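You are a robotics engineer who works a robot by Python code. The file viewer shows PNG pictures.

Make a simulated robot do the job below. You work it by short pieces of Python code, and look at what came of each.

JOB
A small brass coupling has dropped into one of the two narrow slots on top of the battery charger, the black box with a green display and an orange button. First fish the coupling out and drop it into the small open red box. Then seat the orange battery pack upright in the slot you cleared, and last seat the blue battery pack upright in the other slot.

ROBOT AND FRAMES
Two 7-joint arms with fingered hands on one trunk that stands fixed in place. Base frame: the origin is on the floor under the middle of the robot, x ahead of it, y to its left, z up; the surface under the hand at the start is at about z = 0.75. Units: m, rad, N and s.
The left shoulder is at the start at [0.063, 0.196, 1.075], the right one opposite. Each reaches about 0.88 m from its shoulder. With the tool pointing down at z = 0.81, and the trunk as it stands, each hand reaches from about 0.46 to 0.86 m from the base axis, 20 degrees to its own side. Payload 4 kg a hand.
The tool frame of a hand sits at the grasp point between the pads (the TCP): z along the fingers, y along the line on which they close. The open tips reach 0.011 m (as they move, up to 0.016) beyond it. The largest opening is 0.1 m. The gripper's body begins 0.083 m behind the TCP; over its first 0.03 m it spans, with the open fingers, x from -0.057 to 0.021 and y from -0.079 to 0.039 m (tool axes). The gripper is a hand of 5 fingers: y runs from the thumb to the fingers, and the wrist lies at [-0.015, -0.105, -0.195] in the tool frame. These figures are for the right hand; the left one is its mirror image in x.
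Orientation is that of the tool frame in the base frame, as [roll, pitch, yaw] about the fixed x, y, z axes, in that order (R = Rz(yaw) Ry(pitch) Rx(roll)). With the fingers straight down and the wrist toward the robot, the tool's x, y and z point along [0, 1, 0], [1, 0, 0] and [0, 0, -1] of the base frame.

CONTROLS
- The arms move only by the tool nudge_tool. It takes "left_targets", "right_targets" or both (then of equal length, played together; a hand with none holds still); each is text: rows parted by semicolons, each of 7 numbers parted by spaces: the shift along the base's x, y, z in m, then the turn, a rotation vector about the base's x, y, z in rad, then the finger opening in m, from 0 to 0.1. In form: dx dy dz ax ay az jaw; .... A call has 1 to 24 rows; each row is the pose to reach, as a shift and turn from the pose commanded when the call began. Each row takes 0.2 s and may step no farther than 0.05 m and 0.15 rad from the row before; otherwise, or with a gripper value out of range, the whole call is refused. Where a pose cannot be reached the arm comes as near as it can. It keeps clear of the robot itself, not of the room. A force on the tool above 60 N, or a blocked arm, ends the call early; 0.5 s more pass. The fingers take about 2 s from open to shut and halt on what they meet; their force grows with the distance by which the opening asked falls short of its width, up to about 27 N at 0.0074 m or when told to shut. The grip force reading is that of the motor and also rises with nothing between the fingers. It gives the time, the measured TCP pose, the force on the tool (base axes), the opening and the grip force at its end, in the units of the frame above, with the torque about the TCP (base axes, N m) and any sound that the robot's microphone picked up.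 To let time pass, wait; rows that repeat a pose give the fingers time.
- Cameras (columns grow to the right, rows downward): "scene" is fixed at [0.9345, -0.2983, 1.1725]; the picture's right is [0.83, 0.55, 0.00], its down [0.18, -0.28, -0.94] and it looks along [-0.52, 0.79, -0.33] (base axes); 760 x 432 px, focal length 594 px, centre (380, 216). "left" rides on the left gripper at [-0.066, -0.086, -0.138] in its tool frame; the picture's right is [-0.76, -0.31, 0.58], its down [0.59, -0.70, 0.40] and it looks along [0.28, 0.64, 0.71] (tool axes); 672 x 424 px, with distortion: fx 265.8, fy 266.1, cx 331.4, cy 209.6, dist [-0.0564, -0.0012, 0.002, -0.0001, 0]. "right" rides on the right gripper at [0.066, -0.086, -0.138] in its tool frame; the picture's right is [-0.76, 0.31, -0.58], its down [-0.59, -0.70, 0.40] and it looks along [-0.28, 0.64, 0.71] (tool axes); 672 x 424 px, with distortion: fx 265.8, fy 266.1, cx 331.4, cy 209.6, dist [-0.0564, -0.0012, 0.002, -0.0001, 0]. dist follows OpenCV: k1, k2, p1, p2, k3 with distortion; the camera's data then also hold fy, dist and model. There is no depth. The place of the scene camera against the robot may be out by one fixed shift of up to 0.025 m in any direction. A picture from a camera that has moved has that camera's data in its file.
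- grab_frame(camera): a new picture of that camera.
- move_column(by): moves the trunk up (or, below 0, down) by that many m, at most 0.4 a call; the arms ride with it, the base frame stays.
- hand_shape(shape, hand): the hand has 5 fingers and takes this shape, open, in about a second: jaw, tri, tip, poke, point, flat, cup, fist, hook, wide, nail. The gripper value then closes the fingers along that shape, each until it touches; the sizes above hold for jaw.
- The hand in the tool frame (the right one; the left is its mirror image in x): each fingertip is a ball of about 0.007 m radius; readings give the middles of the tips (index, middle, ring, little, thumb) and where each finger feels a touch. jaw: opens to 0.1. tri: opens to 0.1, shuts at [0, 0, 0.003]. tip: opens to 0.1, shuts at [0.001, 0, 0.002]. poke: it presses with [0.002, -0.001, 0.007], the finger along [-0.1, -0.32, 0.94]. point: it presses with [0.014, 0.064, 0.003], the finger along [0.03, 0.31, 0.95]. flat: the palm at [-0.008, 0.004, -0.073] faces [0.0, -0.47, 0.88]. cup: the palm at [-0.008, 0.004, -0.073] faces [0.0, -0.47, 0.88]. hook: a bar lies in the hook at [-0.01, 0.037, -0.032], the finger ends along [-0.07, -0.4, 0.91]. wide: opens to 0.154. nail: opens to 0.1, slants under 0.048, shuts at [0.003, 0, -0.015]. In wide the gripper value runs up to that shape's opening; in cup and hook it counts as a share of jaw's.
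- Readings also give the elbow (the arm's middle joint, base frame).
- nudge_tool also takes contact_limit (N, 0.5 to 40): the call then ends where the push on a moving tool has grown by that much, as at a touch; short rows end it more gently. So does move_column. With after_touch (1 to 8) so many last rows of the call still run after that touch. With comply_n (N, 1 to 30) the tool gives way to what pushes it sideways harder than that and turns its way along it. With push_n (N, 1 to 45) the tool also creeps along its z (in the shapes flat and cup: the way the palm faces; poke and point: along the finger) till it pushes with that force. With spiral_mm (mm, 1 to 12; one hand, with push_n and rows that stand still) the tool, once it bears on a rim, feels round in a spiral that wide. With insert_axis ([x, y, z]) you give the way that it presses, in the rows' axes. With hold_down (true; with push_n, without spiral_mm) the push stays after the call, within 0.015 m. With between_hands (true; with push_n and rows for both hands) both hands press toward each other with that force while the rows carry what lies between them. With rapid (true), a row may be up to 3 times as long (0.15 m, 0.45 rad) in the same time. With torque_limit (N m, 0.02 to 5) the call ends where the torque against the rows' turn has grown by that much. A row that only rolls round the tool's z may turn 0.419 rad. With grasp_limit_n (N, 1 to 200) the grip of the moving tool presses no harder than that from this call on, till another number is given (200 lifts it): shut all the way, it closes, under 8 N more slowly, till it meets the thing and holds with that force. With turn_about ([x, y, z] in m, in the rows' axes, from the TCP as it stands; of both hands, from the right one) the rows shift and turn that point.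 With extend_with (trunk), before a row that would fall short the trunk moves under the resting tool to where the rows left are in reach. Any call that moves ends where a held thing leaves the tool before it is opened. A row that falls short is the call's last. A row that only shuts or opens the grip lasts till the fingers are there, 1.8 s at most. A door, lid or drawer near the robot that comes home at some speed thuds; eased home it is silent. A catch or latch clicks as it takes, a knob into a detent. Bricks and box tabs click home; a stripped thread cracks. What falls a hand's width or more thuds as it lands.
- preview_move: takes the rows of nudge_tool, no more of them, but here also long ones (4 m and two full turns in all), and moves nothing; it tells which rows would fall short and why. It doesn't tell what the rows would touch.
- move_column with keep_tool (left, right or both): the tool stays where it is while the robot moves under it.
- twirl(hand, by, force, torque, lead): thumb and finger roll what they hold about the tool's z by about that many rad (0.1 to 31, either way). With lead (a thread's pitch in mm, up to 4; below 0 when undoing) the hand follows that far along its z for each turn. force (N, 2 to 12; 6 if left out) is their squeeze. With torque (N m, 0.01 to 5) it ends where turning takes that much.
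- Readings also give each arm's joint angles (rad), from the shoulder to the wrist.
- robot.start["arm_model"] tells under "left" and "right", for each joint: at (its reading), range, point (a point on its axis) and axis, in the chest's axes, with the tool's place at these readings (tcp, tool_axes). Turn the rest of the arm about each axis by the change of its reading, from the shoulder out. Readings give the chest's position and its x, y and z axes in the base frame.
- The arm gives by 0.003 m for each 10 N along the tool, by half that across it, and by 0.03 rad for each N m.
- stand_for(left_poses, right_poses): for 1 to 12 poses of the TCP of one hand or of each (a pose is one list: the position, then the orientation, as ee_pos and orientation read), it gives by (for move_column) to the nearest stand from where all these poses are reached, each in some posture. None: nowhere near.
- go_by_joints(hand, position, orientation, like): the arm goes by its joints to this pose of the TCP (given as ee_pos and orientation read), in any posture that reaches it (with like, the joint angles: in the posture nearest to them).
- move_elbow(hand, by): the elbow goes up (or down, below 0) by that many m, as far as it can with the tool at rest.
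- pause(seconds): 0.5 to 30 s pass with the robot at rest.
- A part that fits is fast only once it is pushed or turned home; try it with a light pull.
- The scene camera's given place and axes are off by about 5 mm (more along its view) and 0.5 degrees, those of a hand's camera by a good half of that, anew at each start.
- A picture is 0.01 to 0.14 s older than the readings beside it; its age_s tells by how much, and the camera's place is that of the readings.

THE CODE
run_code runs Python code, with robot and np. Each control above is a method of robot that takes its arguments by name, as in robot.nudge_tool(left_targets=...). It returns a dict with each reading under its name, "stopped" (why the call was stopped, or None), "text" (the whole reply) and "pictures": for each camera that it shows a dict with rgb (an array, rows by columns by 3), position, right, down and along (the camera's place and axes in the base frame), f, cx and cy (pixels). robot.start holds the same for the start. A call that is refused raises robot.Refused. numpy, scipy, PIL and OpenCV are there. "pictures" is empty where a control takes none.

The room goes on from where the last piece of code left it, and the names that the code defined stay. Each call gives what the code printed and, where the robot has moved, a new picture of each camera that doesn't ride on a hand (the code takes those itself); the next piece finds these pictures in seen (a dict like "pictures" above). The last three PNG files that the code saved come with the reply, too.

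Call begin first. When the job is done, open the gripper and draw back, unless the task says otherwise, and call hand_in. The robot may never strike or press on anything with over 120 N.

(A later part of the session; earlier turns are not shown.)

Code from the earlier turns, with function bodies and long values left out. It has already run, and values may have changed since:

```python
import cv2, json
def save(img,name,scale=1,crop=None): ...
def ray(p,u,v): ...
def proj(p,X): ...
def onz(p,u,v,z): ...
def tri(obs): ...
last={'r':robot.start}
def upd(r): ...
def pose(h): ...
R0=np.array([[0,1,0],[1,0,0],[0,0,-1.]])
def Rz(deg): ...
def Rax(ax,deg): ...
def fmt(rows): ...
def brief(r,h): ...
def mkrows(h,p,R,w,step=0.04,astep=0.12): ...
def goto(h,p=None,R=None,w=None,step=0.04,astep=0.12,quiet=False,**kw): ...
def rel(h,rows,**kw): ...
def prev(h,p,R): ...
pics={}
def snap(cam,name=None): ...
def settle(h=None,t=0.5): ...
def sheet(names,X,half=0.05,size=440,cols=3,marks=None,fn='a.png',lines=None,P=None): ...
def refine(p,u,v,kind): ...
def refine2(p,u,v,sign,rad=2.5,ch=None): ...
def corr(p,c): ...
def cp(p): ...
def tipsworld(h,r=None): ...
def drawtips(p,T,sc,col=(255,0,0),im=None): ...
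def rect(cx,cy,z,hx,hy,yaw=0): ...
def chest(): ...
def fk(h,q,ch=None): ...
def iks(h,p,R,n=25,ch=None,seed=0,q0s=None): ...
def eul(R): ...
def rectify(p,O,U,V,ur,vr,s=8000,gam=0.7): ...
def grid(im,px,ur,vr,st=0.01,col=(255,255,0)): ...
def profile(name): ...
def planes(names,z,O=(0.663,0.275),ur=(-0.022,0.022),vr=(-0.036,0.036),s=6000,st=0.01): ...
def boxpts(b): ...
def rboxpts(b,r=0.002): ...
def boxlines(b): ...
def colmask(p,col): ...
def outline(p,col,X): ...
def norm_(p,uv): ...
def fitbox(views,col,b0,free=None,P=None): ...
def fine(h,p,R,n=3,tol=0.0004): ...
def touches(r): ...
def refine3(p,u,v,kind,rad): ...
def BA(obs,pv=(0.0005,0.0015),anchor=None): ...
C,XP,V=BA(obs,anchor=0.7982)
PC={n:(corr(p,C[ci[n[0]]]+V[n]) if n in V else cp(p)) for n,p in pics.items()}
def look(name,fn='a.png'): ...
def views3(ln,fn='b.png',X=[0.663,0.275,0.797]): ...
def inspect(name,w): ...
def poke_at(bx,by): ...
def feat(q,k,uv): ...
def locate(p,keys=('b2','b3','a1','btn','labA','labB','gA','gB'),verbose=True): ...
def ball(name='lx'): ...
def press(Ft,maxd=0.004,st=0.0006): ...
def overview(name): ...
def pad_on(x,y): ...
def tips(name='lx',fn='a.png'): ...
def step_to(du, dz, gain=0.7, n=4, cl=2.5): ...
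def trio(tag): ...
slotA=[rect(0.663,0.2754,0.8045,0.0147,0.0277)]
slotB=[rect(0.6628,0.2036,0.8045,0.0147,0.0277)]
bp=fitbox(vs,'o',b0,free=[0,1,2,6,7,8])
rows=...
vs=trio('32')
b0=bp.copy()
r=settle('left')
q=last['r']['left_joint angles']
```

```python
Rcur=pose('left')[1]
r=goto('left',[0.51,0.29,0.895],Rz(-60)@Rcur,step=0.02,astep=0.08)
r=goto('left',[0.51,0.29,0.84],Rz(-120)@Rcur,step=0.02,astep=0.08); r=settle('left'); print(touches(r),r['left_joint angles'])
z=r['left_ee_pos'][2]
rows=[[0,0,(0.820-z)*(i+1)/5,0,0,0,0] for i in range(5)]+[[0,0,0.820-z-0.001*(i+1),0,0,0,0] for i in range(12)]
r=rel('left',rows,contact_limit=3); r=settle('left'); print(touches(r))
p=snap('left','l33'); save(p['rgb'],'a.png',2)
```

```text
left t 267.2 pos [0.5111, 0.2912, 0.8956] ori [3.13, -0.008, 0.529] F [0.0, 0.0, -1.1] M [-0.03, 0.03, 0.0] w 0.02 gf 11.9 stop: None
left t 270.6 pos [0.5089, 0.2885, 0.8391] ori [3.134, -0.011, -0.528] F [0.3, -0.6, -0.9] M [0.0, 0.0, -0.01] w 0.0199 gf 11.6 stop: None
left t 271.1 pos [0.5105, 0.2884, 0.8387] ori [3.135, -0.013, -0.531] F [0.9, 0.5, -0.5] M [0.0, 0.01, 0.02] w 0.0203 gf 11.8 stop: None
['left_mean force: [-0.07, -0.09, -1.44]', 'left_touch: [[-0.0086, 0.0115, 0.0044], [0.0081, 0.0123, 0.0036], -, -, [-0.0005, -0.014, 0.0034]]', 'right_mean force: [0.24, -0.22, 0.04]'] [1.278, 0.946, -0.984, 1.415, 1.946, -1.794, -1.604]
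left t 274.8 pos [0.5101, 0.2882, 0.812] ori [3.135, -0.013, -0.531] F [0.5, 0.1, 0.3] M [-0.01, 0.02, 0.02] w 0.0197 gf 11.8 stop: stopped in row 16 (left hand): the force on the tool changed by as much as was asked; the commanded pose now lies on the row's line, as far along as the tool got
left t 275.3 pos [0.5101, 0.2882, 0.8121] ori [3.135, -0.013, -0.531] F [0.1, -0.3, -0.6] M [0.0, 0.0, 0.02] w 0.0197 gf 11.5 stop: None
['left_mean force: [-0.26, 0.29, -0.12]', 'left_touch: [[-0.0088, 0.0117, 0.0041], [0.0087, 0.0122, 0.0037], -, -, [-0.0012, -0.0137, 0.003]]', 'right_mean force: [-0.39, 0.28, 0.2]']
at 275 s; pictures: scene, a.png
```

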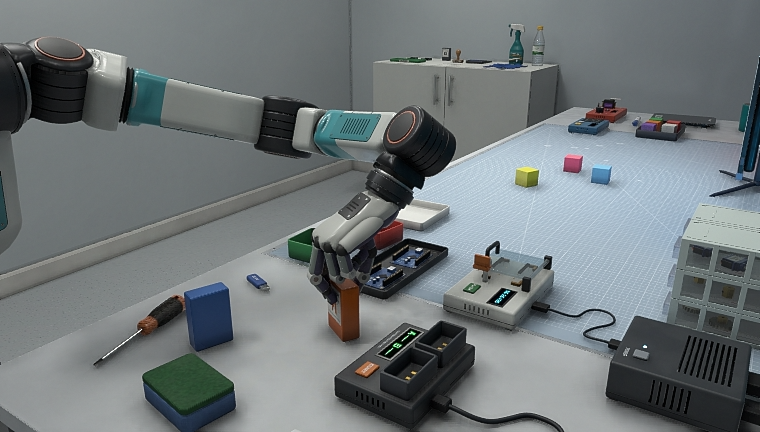

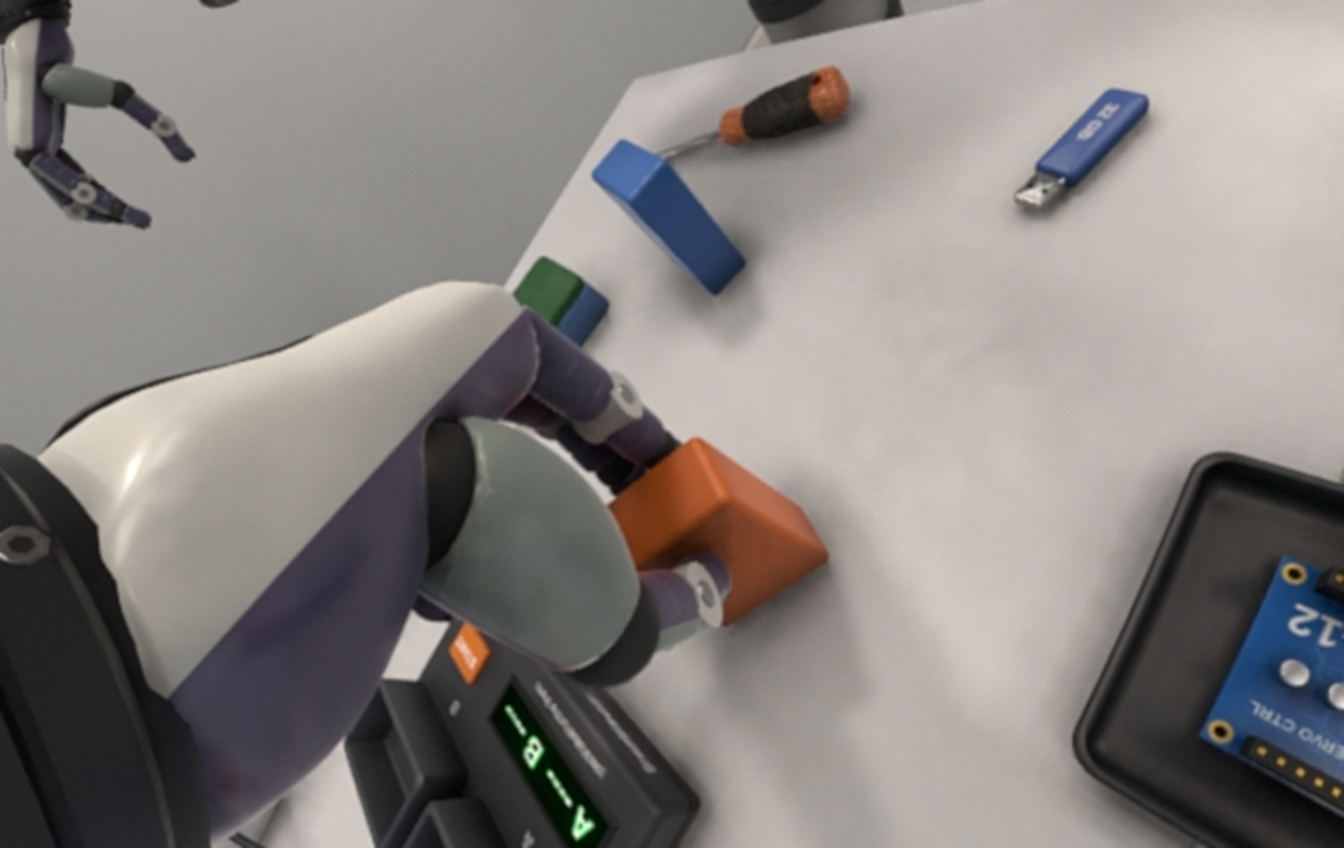

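```python
r=rel('left',[[0,0,0,0,0,0,0.055]]); r=settle('left'); print(touches(r))
r=rel('left',[[0,0,0.01*(i+1),0,0,0,0.055] for i in range(7)],contact_limit=3); print(touches(r))
goto('left',[0.51,0.29,0.89],Rz(-75)@R0); settle(); p=snap('left','l34'); PC['l34']=cp(p)
goto('left',[0.51,0.29,0.89],Rz(-10)@R0); settle(); p=snap('left','l35'); PC['l35']=cp(p); save(p['rgb'],'b.png',2)
goto('left',[0.51,0.29,0.89],Rz(60)@R0); r=settle('left'); p=snap('left','l36'); PC['l36']=cp(p); print(r['left_joint angles'])
PC['s36']=cp(snap('scene','s36'))
vs=['l34','l35','l36','s36']
bo2=fitbox(vs,'o',[0.511,0.290,0.753,0.050,0.0248,0.0766,np.radians(-30)],free=[0,1,2,6])
sheet(vs,boxpts(bo2).mean(0),0.07,P=PC,size=400,cols=4,lines=boxlines(bo2))
```

```text
left t 277.2 pos [0.5098, 0.2894, 0.8121] ori [3.135, -0.013, -0.531] F [0.3, -0.9, 0.0] M [0.02, 0.01, -0.01] w 0.0555 gf 0.2 stop: None
left t 277.7 pos [0.5098, 0.2895, 0.8121] ori [3.135, -0.013, -0.531] F [-0.2, 0.0, 0.3] M [0.01, 0.01, -0.01] w 0.0555 gf 0.1 stop: None
['left_mean force: [-0.17, 0.29, 0.24]', 'right_mean force: [0.08, 0.08, -0.52]']
left t 281.2 pos [0.5084, 0.2874, 0.8826] ori [3.135, -0.012, -0.53] F [0.3, -0.6, 0.3] M [0.0, 0.0, 0.01] w 0.0555 gf 0.1 stop: None
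[]
left t 283.0 pos [0.5108, 0.2908, 0.8894] ori [-3.138, -0.001, 0.26] F [0.3, 0.1, 0.7] M [0.01, 0.02, -0.02] w 0.0555 gf 0.1 stop: None
left t 286.0 pos [0.5094, 0.2884, 0.8892] ori [3.139, 0.004, 1.401] F [0.9, 0.3, 0.5] M [-0.04, 0.04, 0.01] w 0.0555 gf 0.1 stop: None
left t 289.9 pos [0.5141, 0.2889, 0.8899] ori [-3.137, -0.001, 2.619] F [-0.3, -0.9, -0.3] M [0.0, 0.01, 0.01] w 0.0555 gf 0.0 stop: None
left t 290.4 pos [0.5133, 0.2901, 0.8886] ori [-3.137, 0.0, 2.62] F [0.0, -0.1, -0.1] M [0.04, -0.04, -0.02] w 0.0555 gf 0.1 stop: None
[1.545, 0.998, -1.306, 2.094, 0.948, -2.018, 1.946]
[ 0.5078  0.291   0.7524  0.05    0.0248  0.0766 -0.5175] yaw -29.65046944403531 med 1.1682913428373638
at 290 s; pictures: scene, b.png, a.png
```

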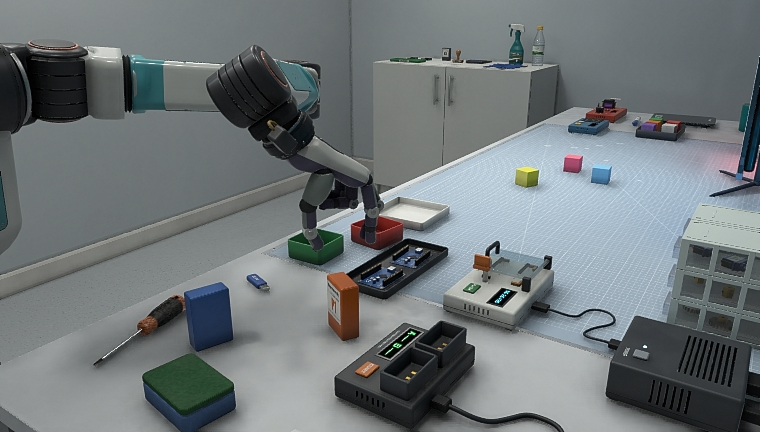

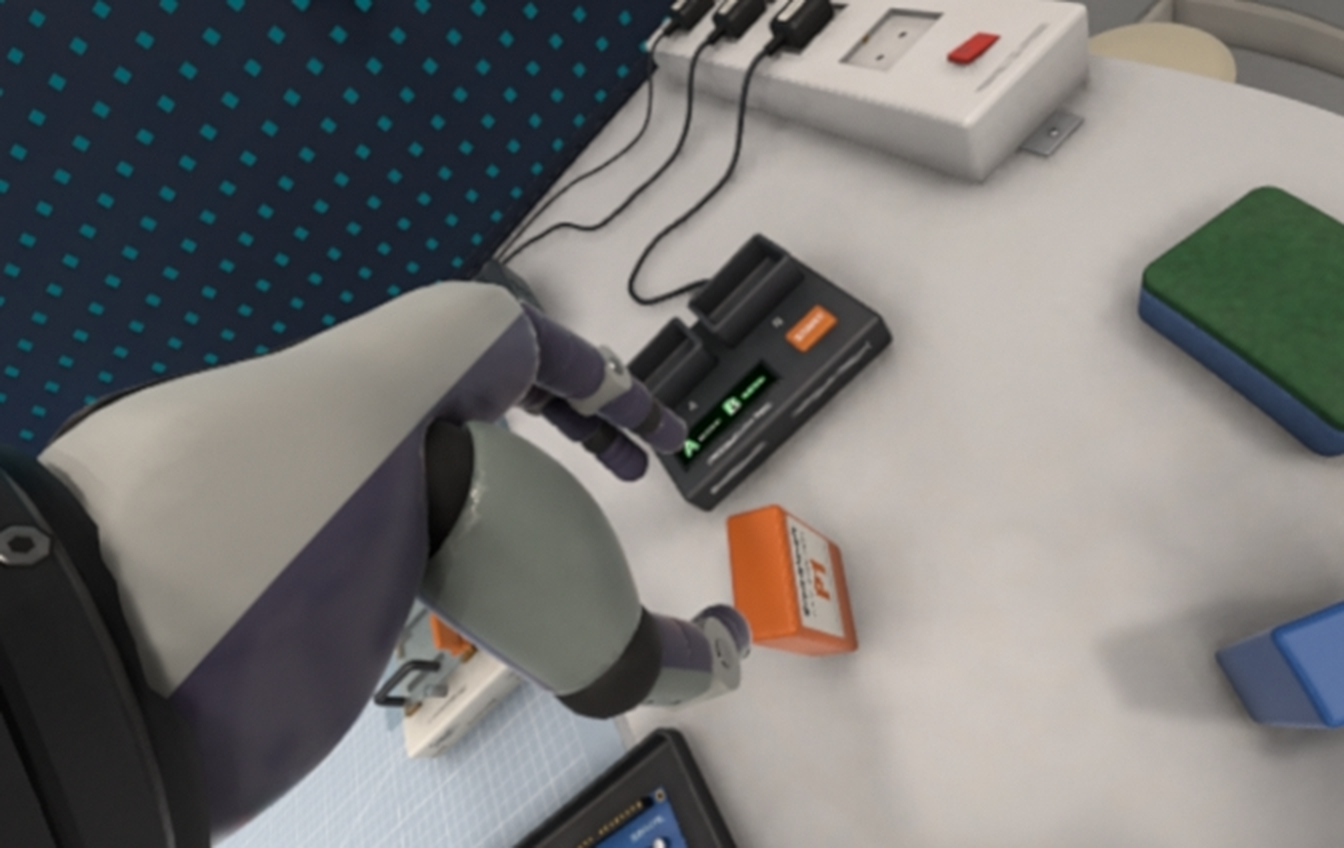

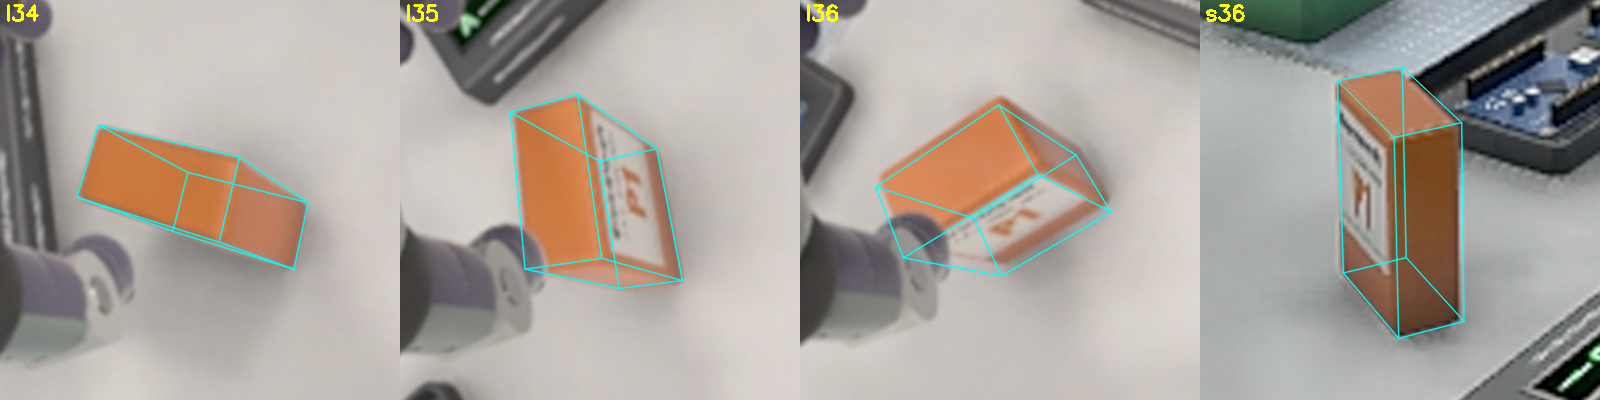

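```python
Ro2=Rz(60)@R0
tg=np.array([0.5097,0.2922,0.8135])
goto('left',tg+[0,0,0.04],Ro2); r=settle('left')
r=goto('left',tg,Ro2,step=0.005,contact_limit=3); r=settle('left'); print(touches(r),r['left_joint angles'])
p=snap('left','l37'); PC['l37']=cp(p)
b=fitbox(['l37'],'o',bo2,free=[0,1]); print('pack in tool',p['R'].T@(np.array([b[0],b[1],tg[2]])-p['tcp']))
sheet(['l37'],tg-[0,0,0.02],0.08,P=PC,lines=boxlines(b),cols=1,size=700)
```

```text
left t 292.0 pos [0.5073, 0.2927, 0.856] ori [-3.141, 0.0, 2.613] F [0.4, 0.4, 0.5] M [0.04, 0.02, -0.01] w 0.0555 gf 0.1 stop: None
left t 292.5 pos [0.5073, 0.2945, 0.855] ori [-3.141, 0.0, 2.614] F [-0.2, 0.6, -0.4] M [0.01, 0.01, -0.03] w 0.0555 gf 0.0 stop: None
left t 294.7 pos [0.51, 0.2899, 0.8135] ori [-3.141, 0.0, 2.614] F [0.5, -0.2, 0.2] M [-0.01, -0.01, 0.01] w 0.0555 gf 0.0 stop: None
left t 295.2 pos [0.508, 0.2894, 0.8134] ori [-3.141, 0.001, 2.616] F [0.8, 0.4, 0.0] M [0.02, -0.01, 0.01] w 0.0555 gf 0.1 stop: None
['left_mean force: [0.06, 0.2, 0.1]', 'right_mean force: [-0.46, 0.31, 0.27]'] [1.501, 1.012, -1.491, 2.094, 0.852, -1.864, 2.049]
[ 0.5089  0.2919  0.7524  0.05    0.0248  0.0766 -0.5175] yaw -29.65046944403531 med 8.549963001495144
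pack in tool [ 0.0005  0.0026 -0.0001]
at 295 s; pictures: scene, a.png
```

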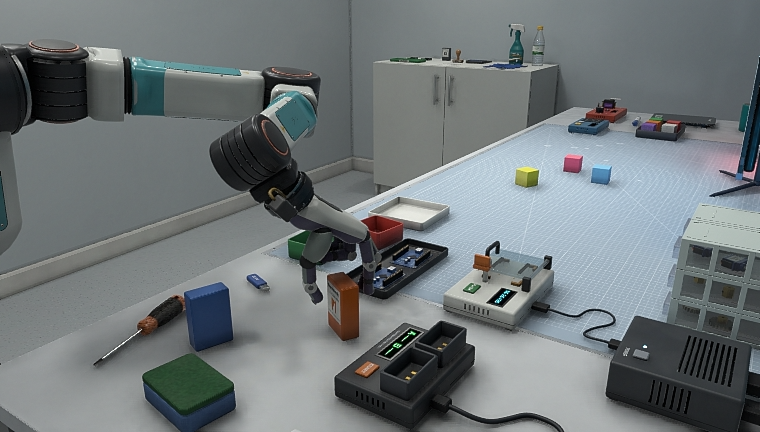

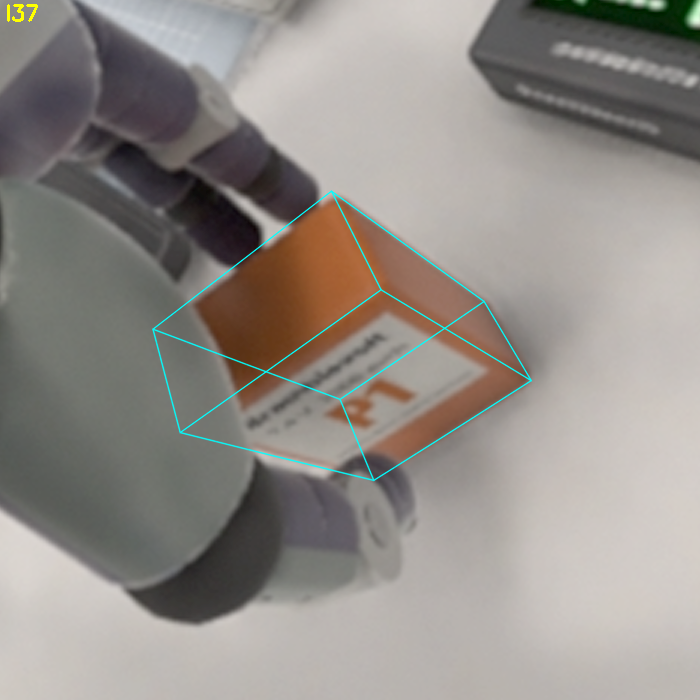

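```python
d=0.0028*Ro2[:,1]
def grip():
    r=rel('left',[[0,0,0,0,0,0,0.034]],grasp_limit_n=5); print(touches(r))
    r=rel('left',[[0,0,0,0,0,0,0.0]],grasp_limit_n=5); r=settle()
    r=rel('left',[[0,0,0,0,0,0,0.0]]*3,grasp_limit_n=12); r=settle('left'); print(touches(r),r['left_fingertips']); return r
rel('left',[[d[0],d[1],0,0,0,0,0.055]]); settle()
r=grip()
if all(r['left_touch'][i] for i in (0,1,4)):
    r=rel('left',[[0,0,z,0,0,0,0.0] for z in (0.002,0.005,0.01,0.02,0.03)]); r=settle('left'); print(touches(r))
    goto('left',[0.51,0.29,0.895],Rz(20)@R0,step=0.02,astep=0.08)
    r=goto('left',[0.667,0.2754,0.893],R0,step=0.02,astep=0.06); r=settle('left'); print(touches(r))
    goto('right',[0.55,0.0,0.93],Rz(45)@R0)
    goto('right',[0.64,0.04,0.90],Rz(50)@R0); settle()
    vs=trio('38')
    bp=fitbox(vs,'o',[0.663,0.275,0.832,0.050,0.0248,0.0766,np.pi/2,0.001,0.001],free=[0,1,2,6,7,8])
    sheet(vs,[0.663,0.2754,0.84],0.075,P=PC,size=520,lines=boxlines(bp)+slotA+slotB)
```

```text
left t 296.1 pos [0.5118, 0.2923, 0.813] ori [3.142, -0.001, 2.621] F [0.0, -0.6, 0.4] M [-0.01, 0.01, 0.0] w 0.0555 gf 0.1 stop: None
left t 298.1 pos [0.5118, 0.2939, 0.8129] ori [3.142, -0.001, 2.623] F [-0.1, -0.5, -0.5] M [0.0, -0.04, -0.02] w 0.0327 gf 0.0 stop: None
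['left_mean force: [-0.08, -0.15, 0.15]', 'right_mean force: [0.11, 0.06, 0.12]']
left t 299.2 pos [0.5117, 0.294, 0.813] ori [3.142, -0.001, 2.623] F [-0.3, -0.3, -0.1] M [0.02, -0.01, 0.02] w 0.0214 gf 5.5 stop: None
left t 300.7 pos [0.512, 0.2925, 0.8145] ori [3.142, -0.001, 2.621] F [0.2, 0.8, -0.3] M [-0.01, 0.02, 0.01] w 0.0183 gf 12.4 stop: None
left t 301.2 pos [0.5117, 0.2925, 0.8145] ori [3.142, -0.001, 2.621] F [1.3, -0.1, 0.6] M [-0.02, -0.01, 0.0] w 0.0183 gf 12.1 stop: None
['left_mean force: [0.23, -0.36, 0.37]', 'left_touch: [[-0.01, 0.0101, 0.0037], [0.0088, 0.0109, 0.0041], -, -, [0.0002, -0.0148, 0.0027]]', 'right_mean force: [0.22, -0.29, 0.09]'] [[-0.0086, 0.015, 0.0047], [0.0074, 0.016, 0.0033], [0.0226, -0.0184, -0.0543], [0.0323, -0.0169, -0.0623], [0.0007, -0.0215, 0.0029]]
left t 302.5 pos [0.5107, 0.2917, 0.8439] ori [3.142, -0.001, 2.621] F [-0.7, -0.6, -0.8] M [0.0, 0.0, 0.01] w 0.0183 gf 12.0 stop: None
left t 303.0 pos [0.5108, 0.2919, 0.8436] ori [3.142, -0.001, 2.621] F [-0.9, 0.0, -0.8] M [0.02, 0.02, -0.03] w 0.0183 gf 11.9 stop: None
['left_mean force: [0.08, 0.1, -1.53]', 'left_touch: [[-0.0096, 0.0104, 0.0029], [0.0088, 0.0113, 0.0035], -, -, [0.001, -0.016, 0.003]]', 'right_mean force: [0.12, 0.01, -0.04]']
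left t 305.6 pos [0.5117, 0.2908, 0.8956] ori [3.134, 0.004, 1.916] F [0.4, -0.1, -0.7] M [0.01, -0.01, 0.0] w 0.0183 gf 11.9 stop: None
left t 307.7 pos [0.6662, 0.276, 0.8932] ori [-3.136, -0.001, 1.576] F [0.1, -0.3, -1.1] M [-0.04, 0.01, 0.04] w 0.0183 gf 12.0 stop: None
left t 308.2 pos [0.6659, 0.2764, 0.8931] ori [-3.136, -0.001, 1.577] F [0.5, -0.3, -0.7] M [0.03, 0.01, 0.0] w 0.0183 gf 11.8 stop: None
['left_mean force: [0.48, -0.3, -1.06]', 'left_touch: [[-0.0092, 0.0095, 0.0038], [0.0095, 0.0111, 0.0038], -, -, [-0.0002, -0.0157, 0.0034]]', 'right_mean force: [0.01, -0.27, -0.3]']
right t 310.0 pos [0.5516, 0.0012, 0.9273] ori [-3.138, 0.005, 2.354] F [0.0, 0.5, -1.2] M [-0.02, -0.01, 0.0] w 0.0511 gf 0.0 stop: None
right t 311.0 pos [0.6398, 0.039, 0.9017] ori [-3.136, -0.007, 2.444] F [-0.3, -0.4, -0.3] M [0.01, 0.01, 0.0] w 0.0511 gf 0.0 stop: None
used ['b2', 'b3', 'btn', 'labA', 'labB', 'gA', 'gB'] res 1.0 tcp read [0.666  0.2765 0.8929] vis [0.663  0.2766 0.8918]
used ['btn', 'labA', 'labB', 'gA', 'gB', 'b2'] res 2.7 tcp read [0.6391 0.04   0.9036] vis [0.6379 0.0388 0.9045]
[ 0.6597  0.2746  0.8305  0.05    0.0248  0.0766  1.5708 -0.0254  0.0106] yaw 90.00231987265335 med 1.1827780238300534
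at 311 s; pictures: scene, a.png
```

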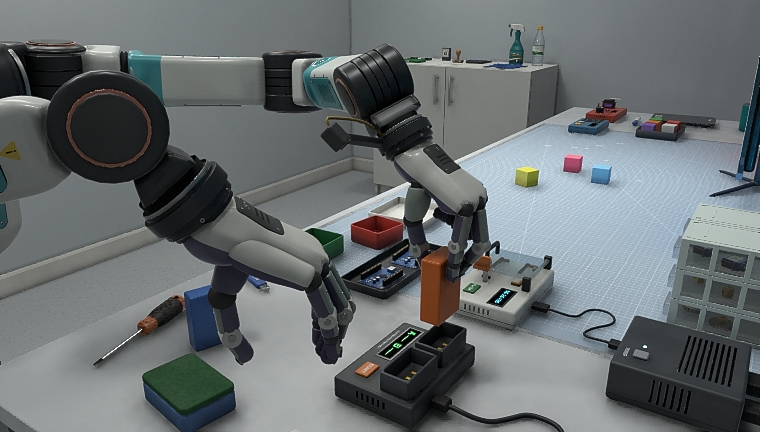

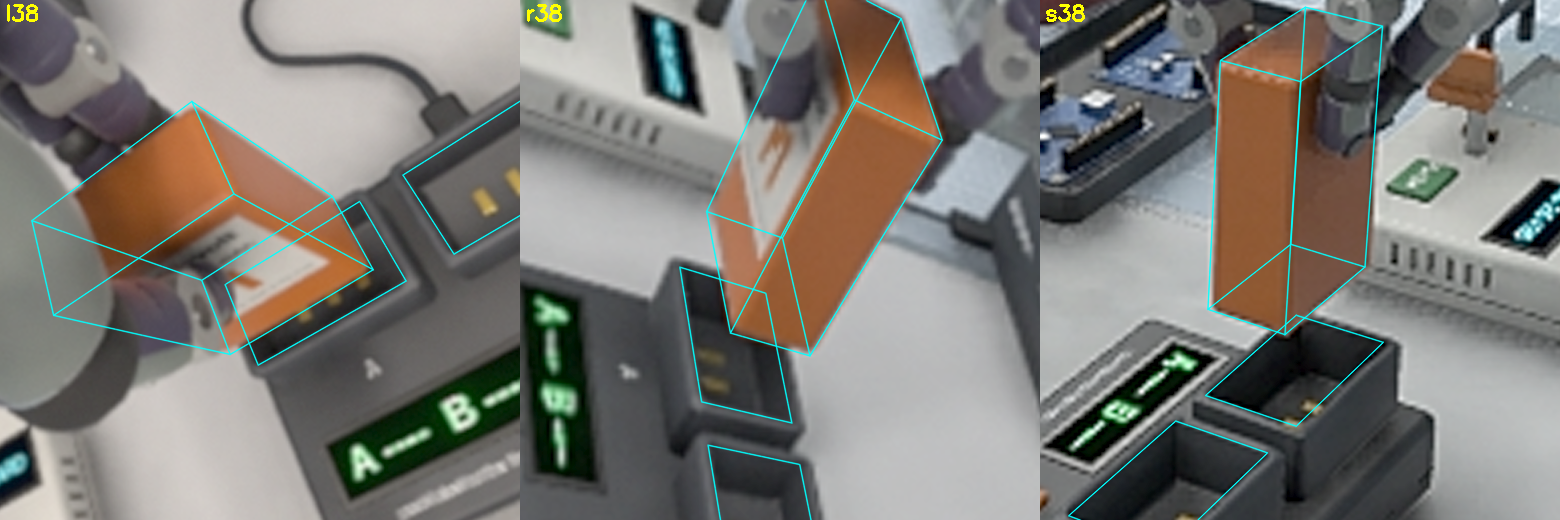

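```python
def k_(i): return min(1,(i+1)/2)
rows=[[0.0027*k_(i),0.0*k_(i),-0.020*(i+1)/6,0.014*k_(i),-0.005*k_(i),0,0] for i in range(6)]
r=rel('left',rows,contact_limit=3); r=settle('left'); print(touches(r))
vs=trio('39')
b0=bp.copy(); b0[:3]+=[0.003,0.001,-0.02]; b0[7:]=0.001
bp=fitbox(vs,'o',b0,free=[0,1,2,6,7,8])
sheet(vs,[0.663,0.2754,0.83],0.07,P=PC,size=520,lines=boxlines(bp)+slotA+slotB)
```

```text
left t 314.0 pos [0.6709, 0.2731, 0.8712] ori [3.142, -0.013, 1.577] F [0.9, 0.2, -0.8] M [-0.01, 0.03, 0.01] w 0.0185 gf 11.9 stop: None
left t 314.5 pos [0.6706, 0.2728, 0.871] ori [3.142, -0.013, 1.577] F [0.7, 0.2, -1.8] M [-0.03, 0.01, 0.02] w 0.0181 gf 11.8 stop: None
['left_mean force: [0.25, -0.04, -1.2]', 'left_touch: [[-0.009, 0.0106, 0.0038], [0.008, 0.0105, 0.0024], -, -, [-0.0008, -0.0157, 0.0032]]', 'right_mean force: [0.17, -0.38, -0.03]']
used ['b2', 'b3', 'btn', 'labA', 'labB', 'gA', 'gB'] res 1.3 tcp read [0.6706 0.2728 0.871 ] vis [0.6678 0.2747 0.8711]
used ['btn', 'labA', 'labB', 'gA', 'gB', 'b2'] res 2.7 tcp read [0.639  0.0403 0.9034] vis [0.6379 0.039  0.9044]
[0.6645 0.2757 0.8068 0.05   0.0248 0.0766 1.6384 0.2035 0.0683] yaw 93.87060229444637 med 4.304557516584172
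at 314 s; pictures: scene, a.png
```

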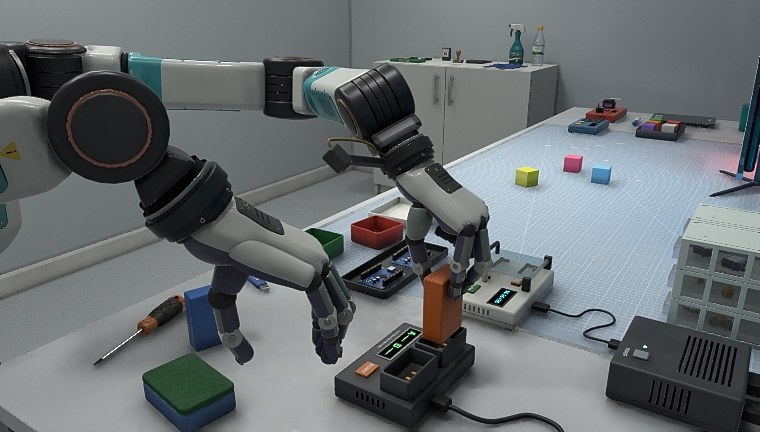

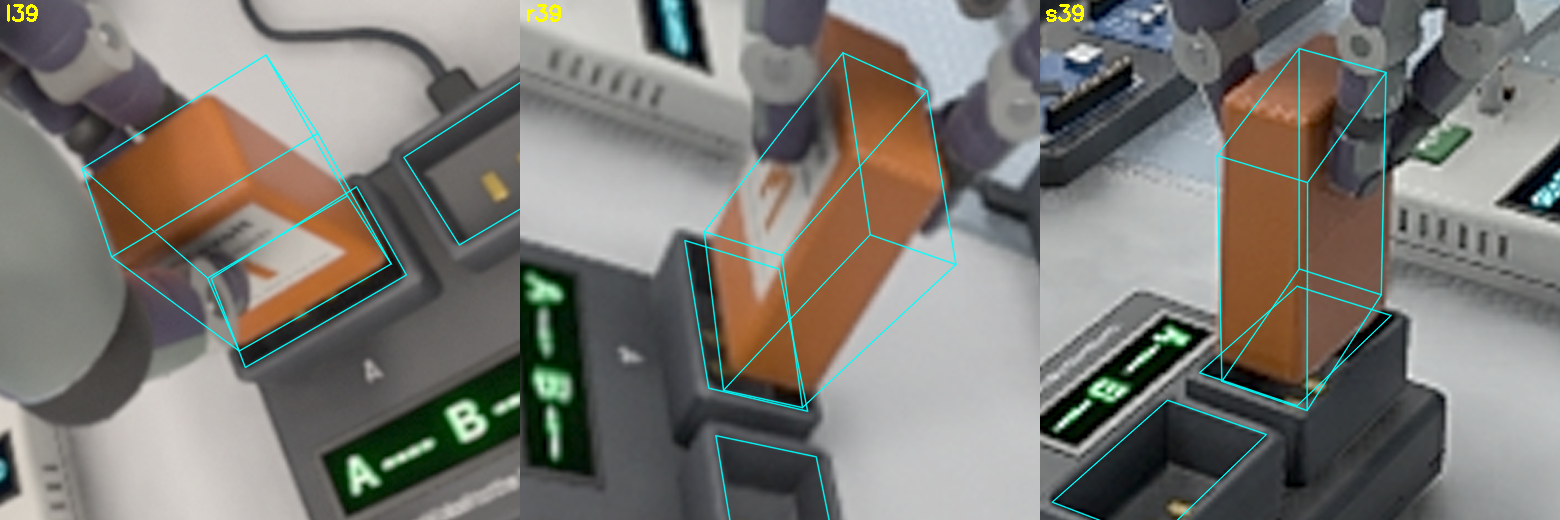

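```python
def outline(p,col,X):
    m=colmask(p,col).astype(np.uint8); c=proj(p,X)[0]*4
    cs,_=cv2.findContours(m,cv2.RETR_EXTERNAL,cv2.CHAIN_APPROX_NONE)
    cs=[k for k in cs if len(k)>150]
    k=max(cs,key=lambda k:cv2.pointPolygonTest(cv2.convexHull(k),(float(c[0]),float(c[1])),True))
    h=cv2.convexHull(k); pts=k[::6,0]
    keep=np.array([cv2.pointPolygonTest(h,(float(a),float(b)),True)<5 for a,b in pts])
    return (pts[keep]+0.5)/4-0.5
b0[:3]=[0.6645,0.2737,0.8098]; b0[7:]=[-0.005,0.003]
b1=fitbox(vs,'o',b0,free=[0,1,2,6])
bp=fitbox(vs,'o',b1,free=[0,1,2,6,7,8])
sheet(vs,[0.663,0.2754,0.83],0.07,P=PC,size=520,lines=boxlines(b1)+slotA+slotB)
```

```text
[ 0.6644  0.2736  0.8102  0.05    0.0248  0.0766  1.5953 -0.005   0.003 ] yaw 91.4022047150222 med 0.39224315094820383
[ 0.6639  0.2735  0.8098  0.05    0.0248  0.0766  1.5722 -0.0115  0.0213] yaw 90.07932750425819 med 0.35627600377476654
at 314 s; pictures: a.png
```

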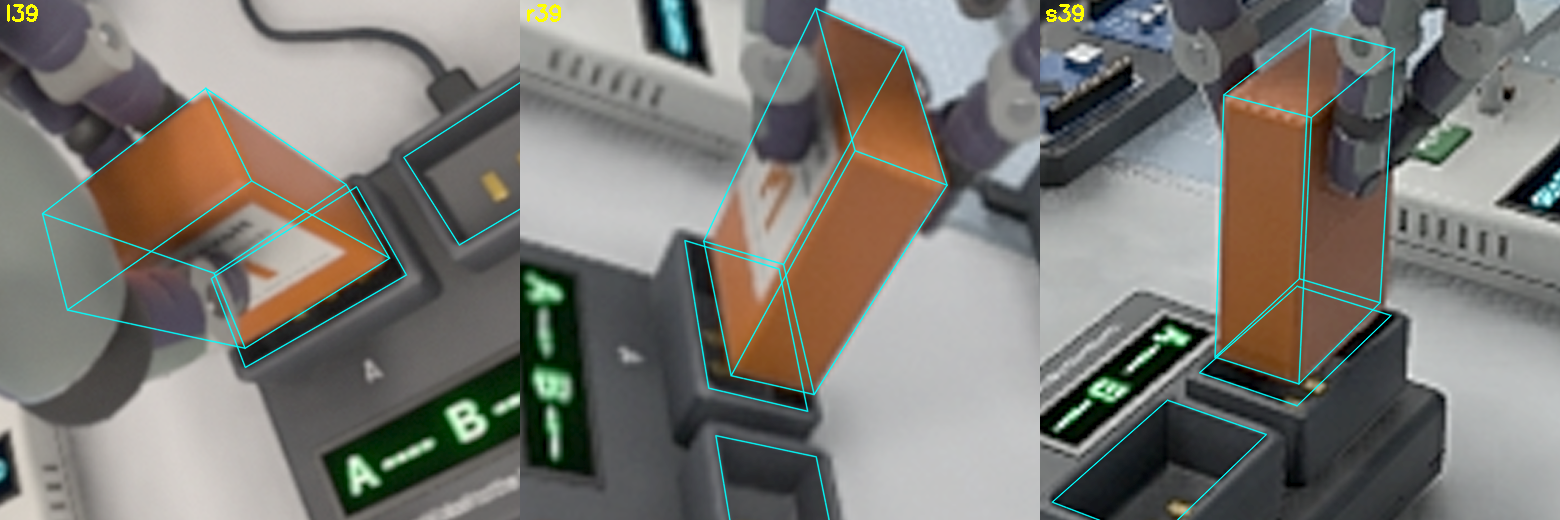

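```python
def insert(dx,dy,zb,rz=0):
    D=zb-0.785
    n1=int((D-0.005)/0.002)
    rows=[[dx*k_(i+1),dy*k_(i+1),-0.002*(i+0.2),0,0,rz,0] for i in range(n1+1)]
    z0=rows[-1][2]
    rows+=[[dx,dy,z0-0.001*(i+1),0,0,rz,0] for i in range(11)]
    r=rel('left',rows[:24],contact_limit=3.5); r=settle('left'); print(touches(r)); return r
r=insert(-0.0013,0.0018,0.810,-0.008)
def disp(tag,X=[0.65,0.26,0.81],h=0.09):
    for c in ('left','right','scene'): PC[c[0]+tag]=cp(snap(c,c[0]+tag))
    sheet([c+tag for c in 'lrs'],X,h,P=PC,size=520)
disp('40')
```

```text
left t 318.7 pos [0.6699, 0.2758, 0.8474] ori [3.138, -0.019, 1.569] F [0.2, -0.6, 0.5] M [0.01, 0.0, 0.02] w 0.0181 gf 11.8 stop: stopped in row 19 (left hand): the force on the tool changed by as much as was asked; the commanded pose now lies on the row's line, as far along as the tool got
left t 319.2 pos [0.67, 0.2758, 0.8474] ori [3.138, -0.019, 1.569] F [-0.4, -0.1, -0.1] M [0.01, -0.02, 0.0] w 0.0181 gf 12.4 stop: None
['left_mean force: [0.53, -0.1, -0.23]', 'left_touch: [[-0.0093, 0.0104, 0.0041], [0.0092, 0.0105, 0.0037], -, -, [-0.0018, -0.0151, 0.0031]]', 'right_mean force: [-0.14, -0.5, -0.06]']
at 319 s; pictures: scene, a.png
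```

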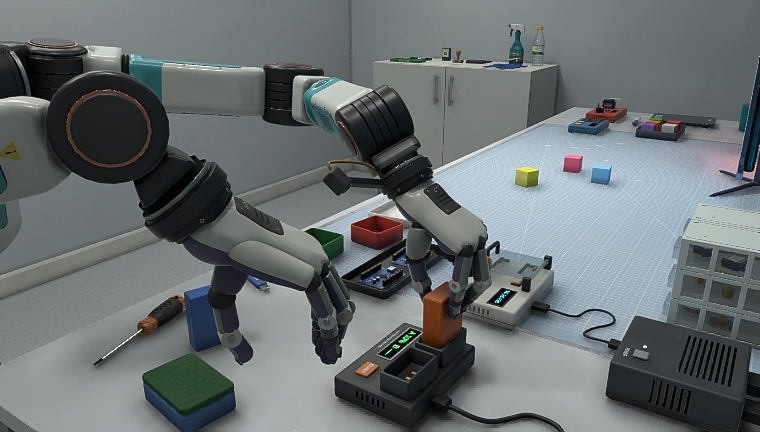

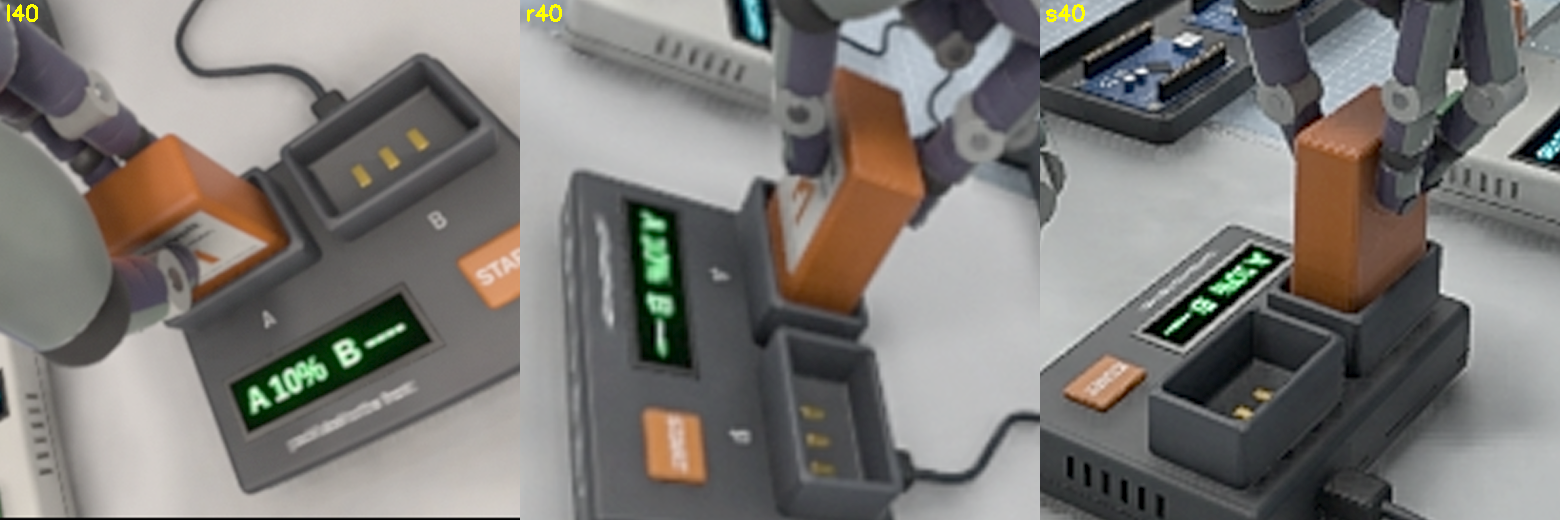

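```python
r=rel('left',[[0,0,-0.0005*(i+1),0,0,0,0] for i in range(10)],contact_limit=6); print(touches(r)); r=settle('left'); print(touches(r))
print([k for k in r if 'sound' in k])
r=rel('left',[[0,0,0.0008,0,0,0,0]]); r=settle('left'); print(touches(r))
r=rel('left',[[0,0,0,0,0,0,0.055]]); r=settle('left'); print(touches(r))
r=rel('left',[[0,0,0.01*(i+1),0,0,0,0.055] for i in range(7)],contact_limit=3); print(touches(r))
disp('41')
```

```text
left t 321.5 pos [0.6698, 0.2754, 0.8473] ori [3.134, -0.02, 1.57] F [1.1, -1.0, 0.4] M [-0.01, 0.0, -0.02] w 0.0179 gf 11.9 stop: stopped in row 9 (left hand): the force on the tool changed by as much as was asked; the commanded pose now lies on the row's line, as far along as the tool got
['left_touch: [[-0.0088, 0.0106, 0.0037], [0.0087, 0.0109, 0.0041], -, -, [0.0004, -0.0152, 0.0021]]', "stopped in row 9 (left hand): the force on the tool changed by as much as was asked; the commanded pose now lies on the row's line, as far along as the tool got"]
left t 322.0 pos [0.6697, 0.2754, 0.8473] ori [3.136, -0.018, 1.57] F [0.6, -0.3, 2.4] M [-0.02, -0.01, 0.01] w 0.0179 gf 11.9 stop: None
['left_mean force: [0.67, -0.32, 1.21]', 'left_touch: [[-0.0089, 0.0102, 0.0039], [0.0094, 0.0101, 0.0045], -, -, [0.0005, -0.0152, 0.0031]]', 'right_mean force: [0.53, 0.31, -0.23]']
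[]
left t 322.6 pos [0.6695, 0.2755, 0.8477] ori [3.136, -0.018, 1.57] F [0.1, -0.5, 1.4] M [-0.02, 0.03, 0.04] w 0.0179 gf 11.8 stop: None
left t 323.1 pos [0.6697, 0.2755, 0.847] ori [3.136, -0.018, 1.57] F [-0.6, 0.1, -0.4] M [-0.01, -0.03, -0.02] w 0.018 gf 12.1 stop: None
['left_mean force: [-0.27, -0.01, 0.13]', 'left_touch: [[-0.0088, 0.0102, 0.0038], [0.0095, 0.0109, 0.0041], -, -, [-0.0002, -0.0155, 0.0024]]', 'right_mean force: [0.23, -0.43, 0.16]']
left t 325.6 pos [0.6667, 0.2806, 0.8475] ori [3.133, -0.02, 1.572] F [-0.1, -0.4, -0.5] M [0.01, 0.0, 0.03] w 0.0557 gf 0.1 stop: None
left t 326.1 pos [0.668, 0.2779, 0.8474] ori [3.135, -0.019, 1.566] F [-0.1, 0.1, 1.0] M [0.0, 0.02, -0.01] w 0.0557 gf 0.1 stop: None
['left_mean force: [0.06, -0.19, -0.3]', 'right_mean force: [0.27, -0.36, -0.16]']
left t 329.4 pos [0.667, 0.276, 0.9168] ori [3.135, -0.019, 1.568] F [0.0, 0.6, -0.5] M [0.02, 0.02, 0.01] w 0.0557 gf 0.0 stop: None
[]
at 329 s; pictures: scene, a.png
```

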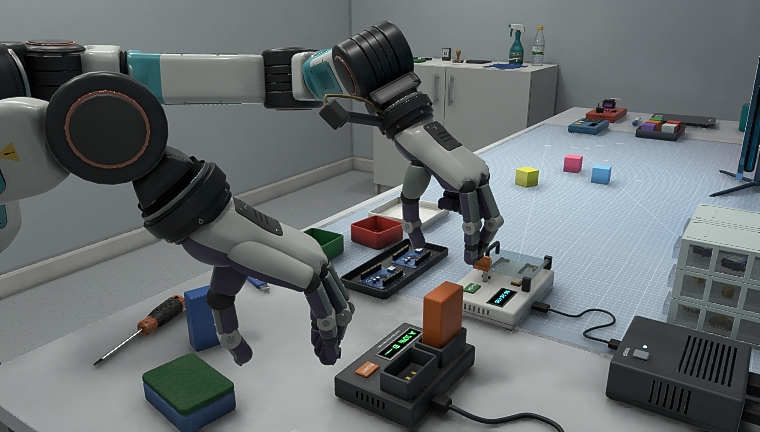

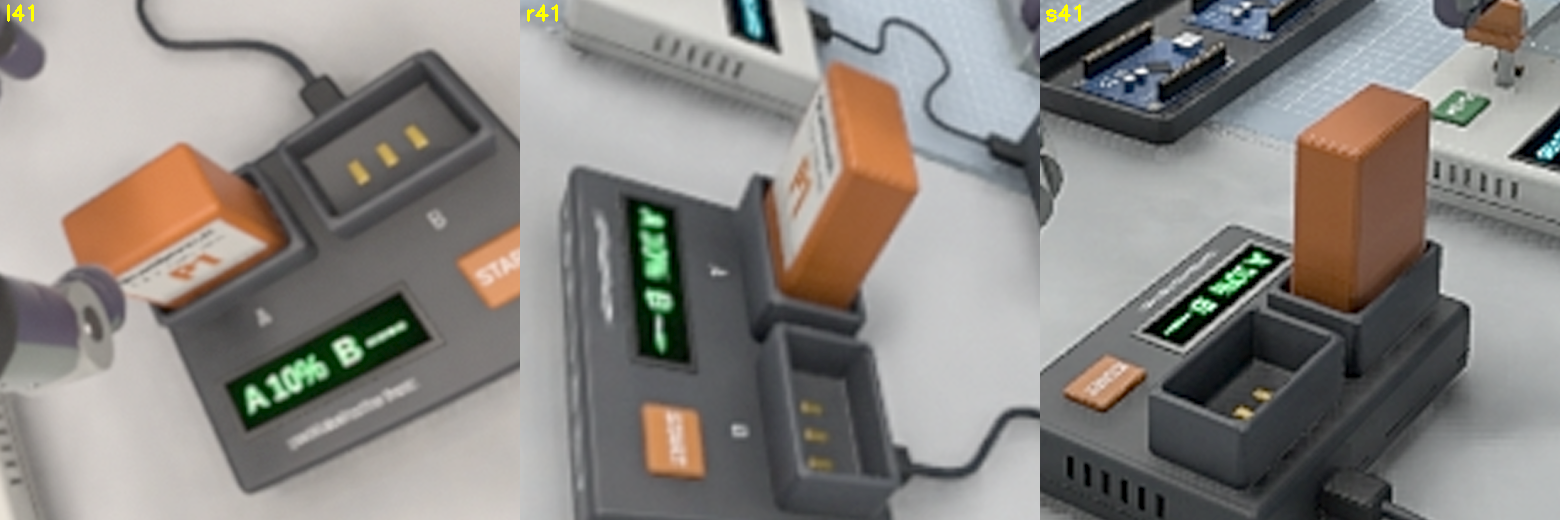

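```python
goto('right',[0.58,-0.06,0.95],Rz(30)@R0)
goto('right',[0.52,-0.25,0.98],R0)
goto('left',[0.52,0.27,0.92],Rz(-20)@R0); settle(); p=snap('left','l42'); PC['l42']=cp(p)
Rbl=Rz(-20)@R0
prev('left',[0.381,0.171,0.89],Rbl); prev('left',[0.381,0.171,0.813],Rbl)
q=last['r']['left_joint angles']
for z in (0.89,0.813): iks('left',np.array([0.381,0.171,z]),Rbl,1,q0s=[q])
print(robot.stand_for(left_poses=[[0.381,0.171,0.89]+eul(Rbl),[0.381,0.171,0.813]+eul(Rbl),[0.665,0.2036,0.846]+eul(R0)])['text'])
```

```text
right t 330.7 pos [0.5785, -0.0598, 0.9495] ori [3.136, 0.001, 2.095] F [0.3, 0.2, -0.2] M [-0.03, -0.01, 0.0] w 0.0511 gf 0.0 stop: None
right t 332.4 pos [0.521, -0.2501, 0.9805] ori [-3.14, -0.004, 1.572] F [-0.3, -0.2, -0.1] M [-0.01, -0.02, -0.01] w 0.0511 gf 0.0 stop: None
left t 333.7 pos [0.5193, 0.27, 0.92] ori [3.138, -0.002, 1.225] F [0.2, 0.5, -0.5] M [0.03, 0.02, 0.02] w 0.0557 gf 0.1 stop: None
left hand would fall short: row 2 (row 2: joint 4 at its end (1 is at the shoulder); short by 0.042 m and 0.0 rad; the last pose is in reach with the trunk moved by 0.15 m; with extend_with the robot looks for a place from which the rows are in reach)
left fingertips at the last pose, as now bent (base frame): [[0.411, 0.151, 0.886], [0.417, 0.167, 0.886], [0.375, 0.197, 0.931], [0.378, 0.208, 0.939], [0.349, 0.182, 0.887]]
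left hand would fall short: row 3 (row 3: joint 4 at its end (1 is at the shoulder); short by 0.046 m and 0.0 rad; the last pose is in reach with the trunk moved by 0.05 m; with extend_with the robot looks for a place from which the rows are in reach)
left fingertips at the last pose, as now bent (base frame): [[0.411, 0.151, 0.809], [0.417, 0.167, 0.809], [0.375, 0.197, 0.854], [0.378, 0.208, 0.862], [0.349, 0.182, 0.81]]
by: 0.2
at 334 s; pictures: scene
```

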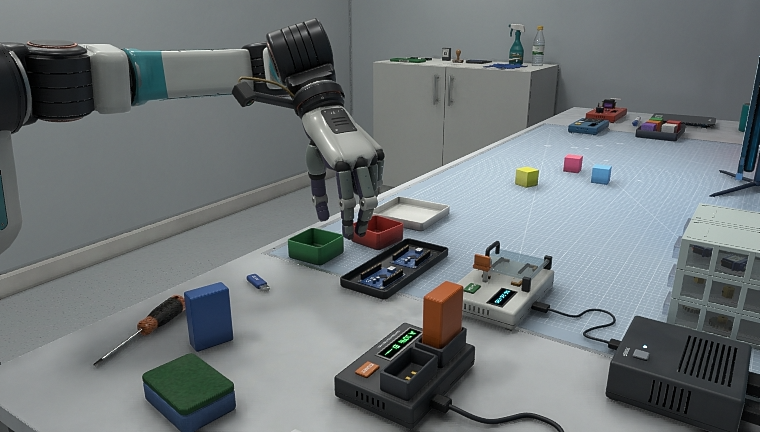

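```python
r=upd(robot.move_column(by=0.2)); print(r['text'])
prev('left',[0.45,0.24,0.92],Rbl); prev('left',[0.381,0.171,0.89],Rbl); prev('left',[0.381,0.171,0.813],Rbl)
```

```text
time_s: 337.3
left_ee_pos: [0.5206, 0.2694, 1.1198]
left_orientation: [-3.14, 0.001, 1.223]
left_ft_force: [-0.1, 1.0, -0.2]
left_moment: [-0.02, 0.0, 0.0]
left_width: 0.0557
left_finger_force: 0.0
left_shape: tri
left_fingertips: [[-0.008, 0.0333, 0.0034], [0.009, 0.0341, 0.0046], [0.0231, -0.0162, -0.0408], [0.0338, -0.0163, -0.0491], [0.0001, -0.0352, 0.0031]]
left_joint angles: [1.117, 1.14, -0.838, 1.96, 1.253, -1.307, 0.379]
left_elbow: [0.1842, 0.498, 1.2094]
right_ee_pos: [0.52, -0.2503, 1.1796]
right_orientation: [-3.138, -0.002, 1.574]
right_ft_force: [0.2, -0.2, 0.5]
right_moment: [0.04, -0.03, -0.02]
right_width: 0.0511
right_finger_force: 0.1
right_shape: jaw
right_fingertips: [[0.0059, 0.0327, 0.0037], [-0.0111, 0.0326, 0.0041], [-0.0282, 0.0325, 0.0006], [-0.0428, 0.0342, -0.0122], [0.0003, -0.0323, 0.0027]]
right_joint angles: [1.272, 1.007, -0.829, 2.009, 1.098, -1.635, 0.798]
right_elbow: [0.2266, -0.475, 1.2227]
trunk travel left (down, up): [-0.47, 0.277]
chest position: [0.0095, -0.0009, 1.271]
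chest axes: [[0.9995, -0.0002, -0.0306], [0.0002, 1.0, 0.0], [0.0306, 0.0, 0.9995]]
every row is in reach
left fingertips at the last pose, as now bent (base frame): [[0.479, 0.221, 0.916], [0.485, 0.237, 0.916], [0.443, 0.268, 0.961], [0.447, 0.278, 0.969], [0.417, 0.253, 0.917]]
every row is in reach
left fingertips at the last pose, as now bent (base frame): [[0.41, 0.152, 0.886], [0.416, 0.168, 0.886], [0.374, 0.199, 0.931], [0.378, 0.209, 0.939], [0.348, 0.184, 0.887]]
every row is in reach
left fingertips at the last pose, as now bent (base frame): [[0.41, 0.152, 0.809], [0.416, 0.168, 0.809], [0.374, 0.199, 0.854], [0.378, 0.209, 0.862], [0.348, 0.184, 0.81]]
at 337 s; pictures: scene
```

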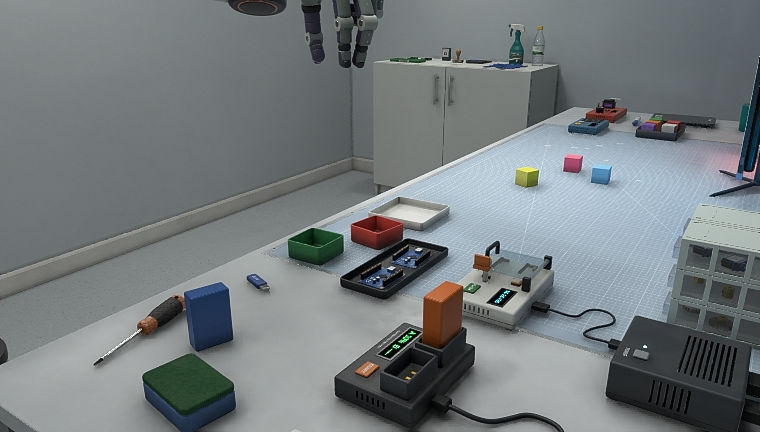

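```python
goto('left',[0.44,0.21,0.91],Rbl); settle(); p=snap('left','l43'); PC['l43']=cp(p)
goto('left',[0.381,0.171,0.875],Rbl); r=settle('left'); p=snap('left','l44'); PC['l44']=cp(p); print(r['left_joint angles'],r['left_elbow'])
PC['s44']=cp(snap('scene','s44')); PC['l33']=cp(pics['l33'])
vs=['l33','l43','l44','s44']
bb=fitbox(vs,'b',[0.381,0.171,0.753,0.050,0.0248,0.0766,np.radians(70)],free=[0,1,2,6])
sheet(vs,boxpts(bb).mean(0),0.07,P=PC,size=400,cols=4,lines=boxlines(bb))
```

```text
left t 338.8 pos [0.4405, 0.2101, 0.9102] ori [3.141, -0.001, 1.223] F [0.3, 0.7, -0.6] M [0.02, -0.01, 0.0] w 0.0557 gf 0.0 stop: None
left t 340.2 pos [0.381, 0.1691, 0.8746] ori [3.141, -0.001, 1.223] F [1.3, -0.3, 0.9] M [-0.04, 0.01, -0.01] w 0.0557 gf 0.1 stop: None
left t 340.7 pos [0.3828, 0.1694, 0.8743] ori [-3.14, -0.001, 1.223] F [-0.3, 0.2, -0.2] M [-0.02, 0.02, 0.02] w 0.0557 gf 0.1 stop: None
[0.487, 1.089, -1.049, 2.293, 0.403, -1.047, 0.902] [0.1238, 0.4888, 1.1155]
[0.3796 0.1713 0.752  0.05   0.0248 0.0766 1.2317] yaw 70.57385892231822 med 1.0414675501577975
at 341 s; pictures: scene, a.png
```

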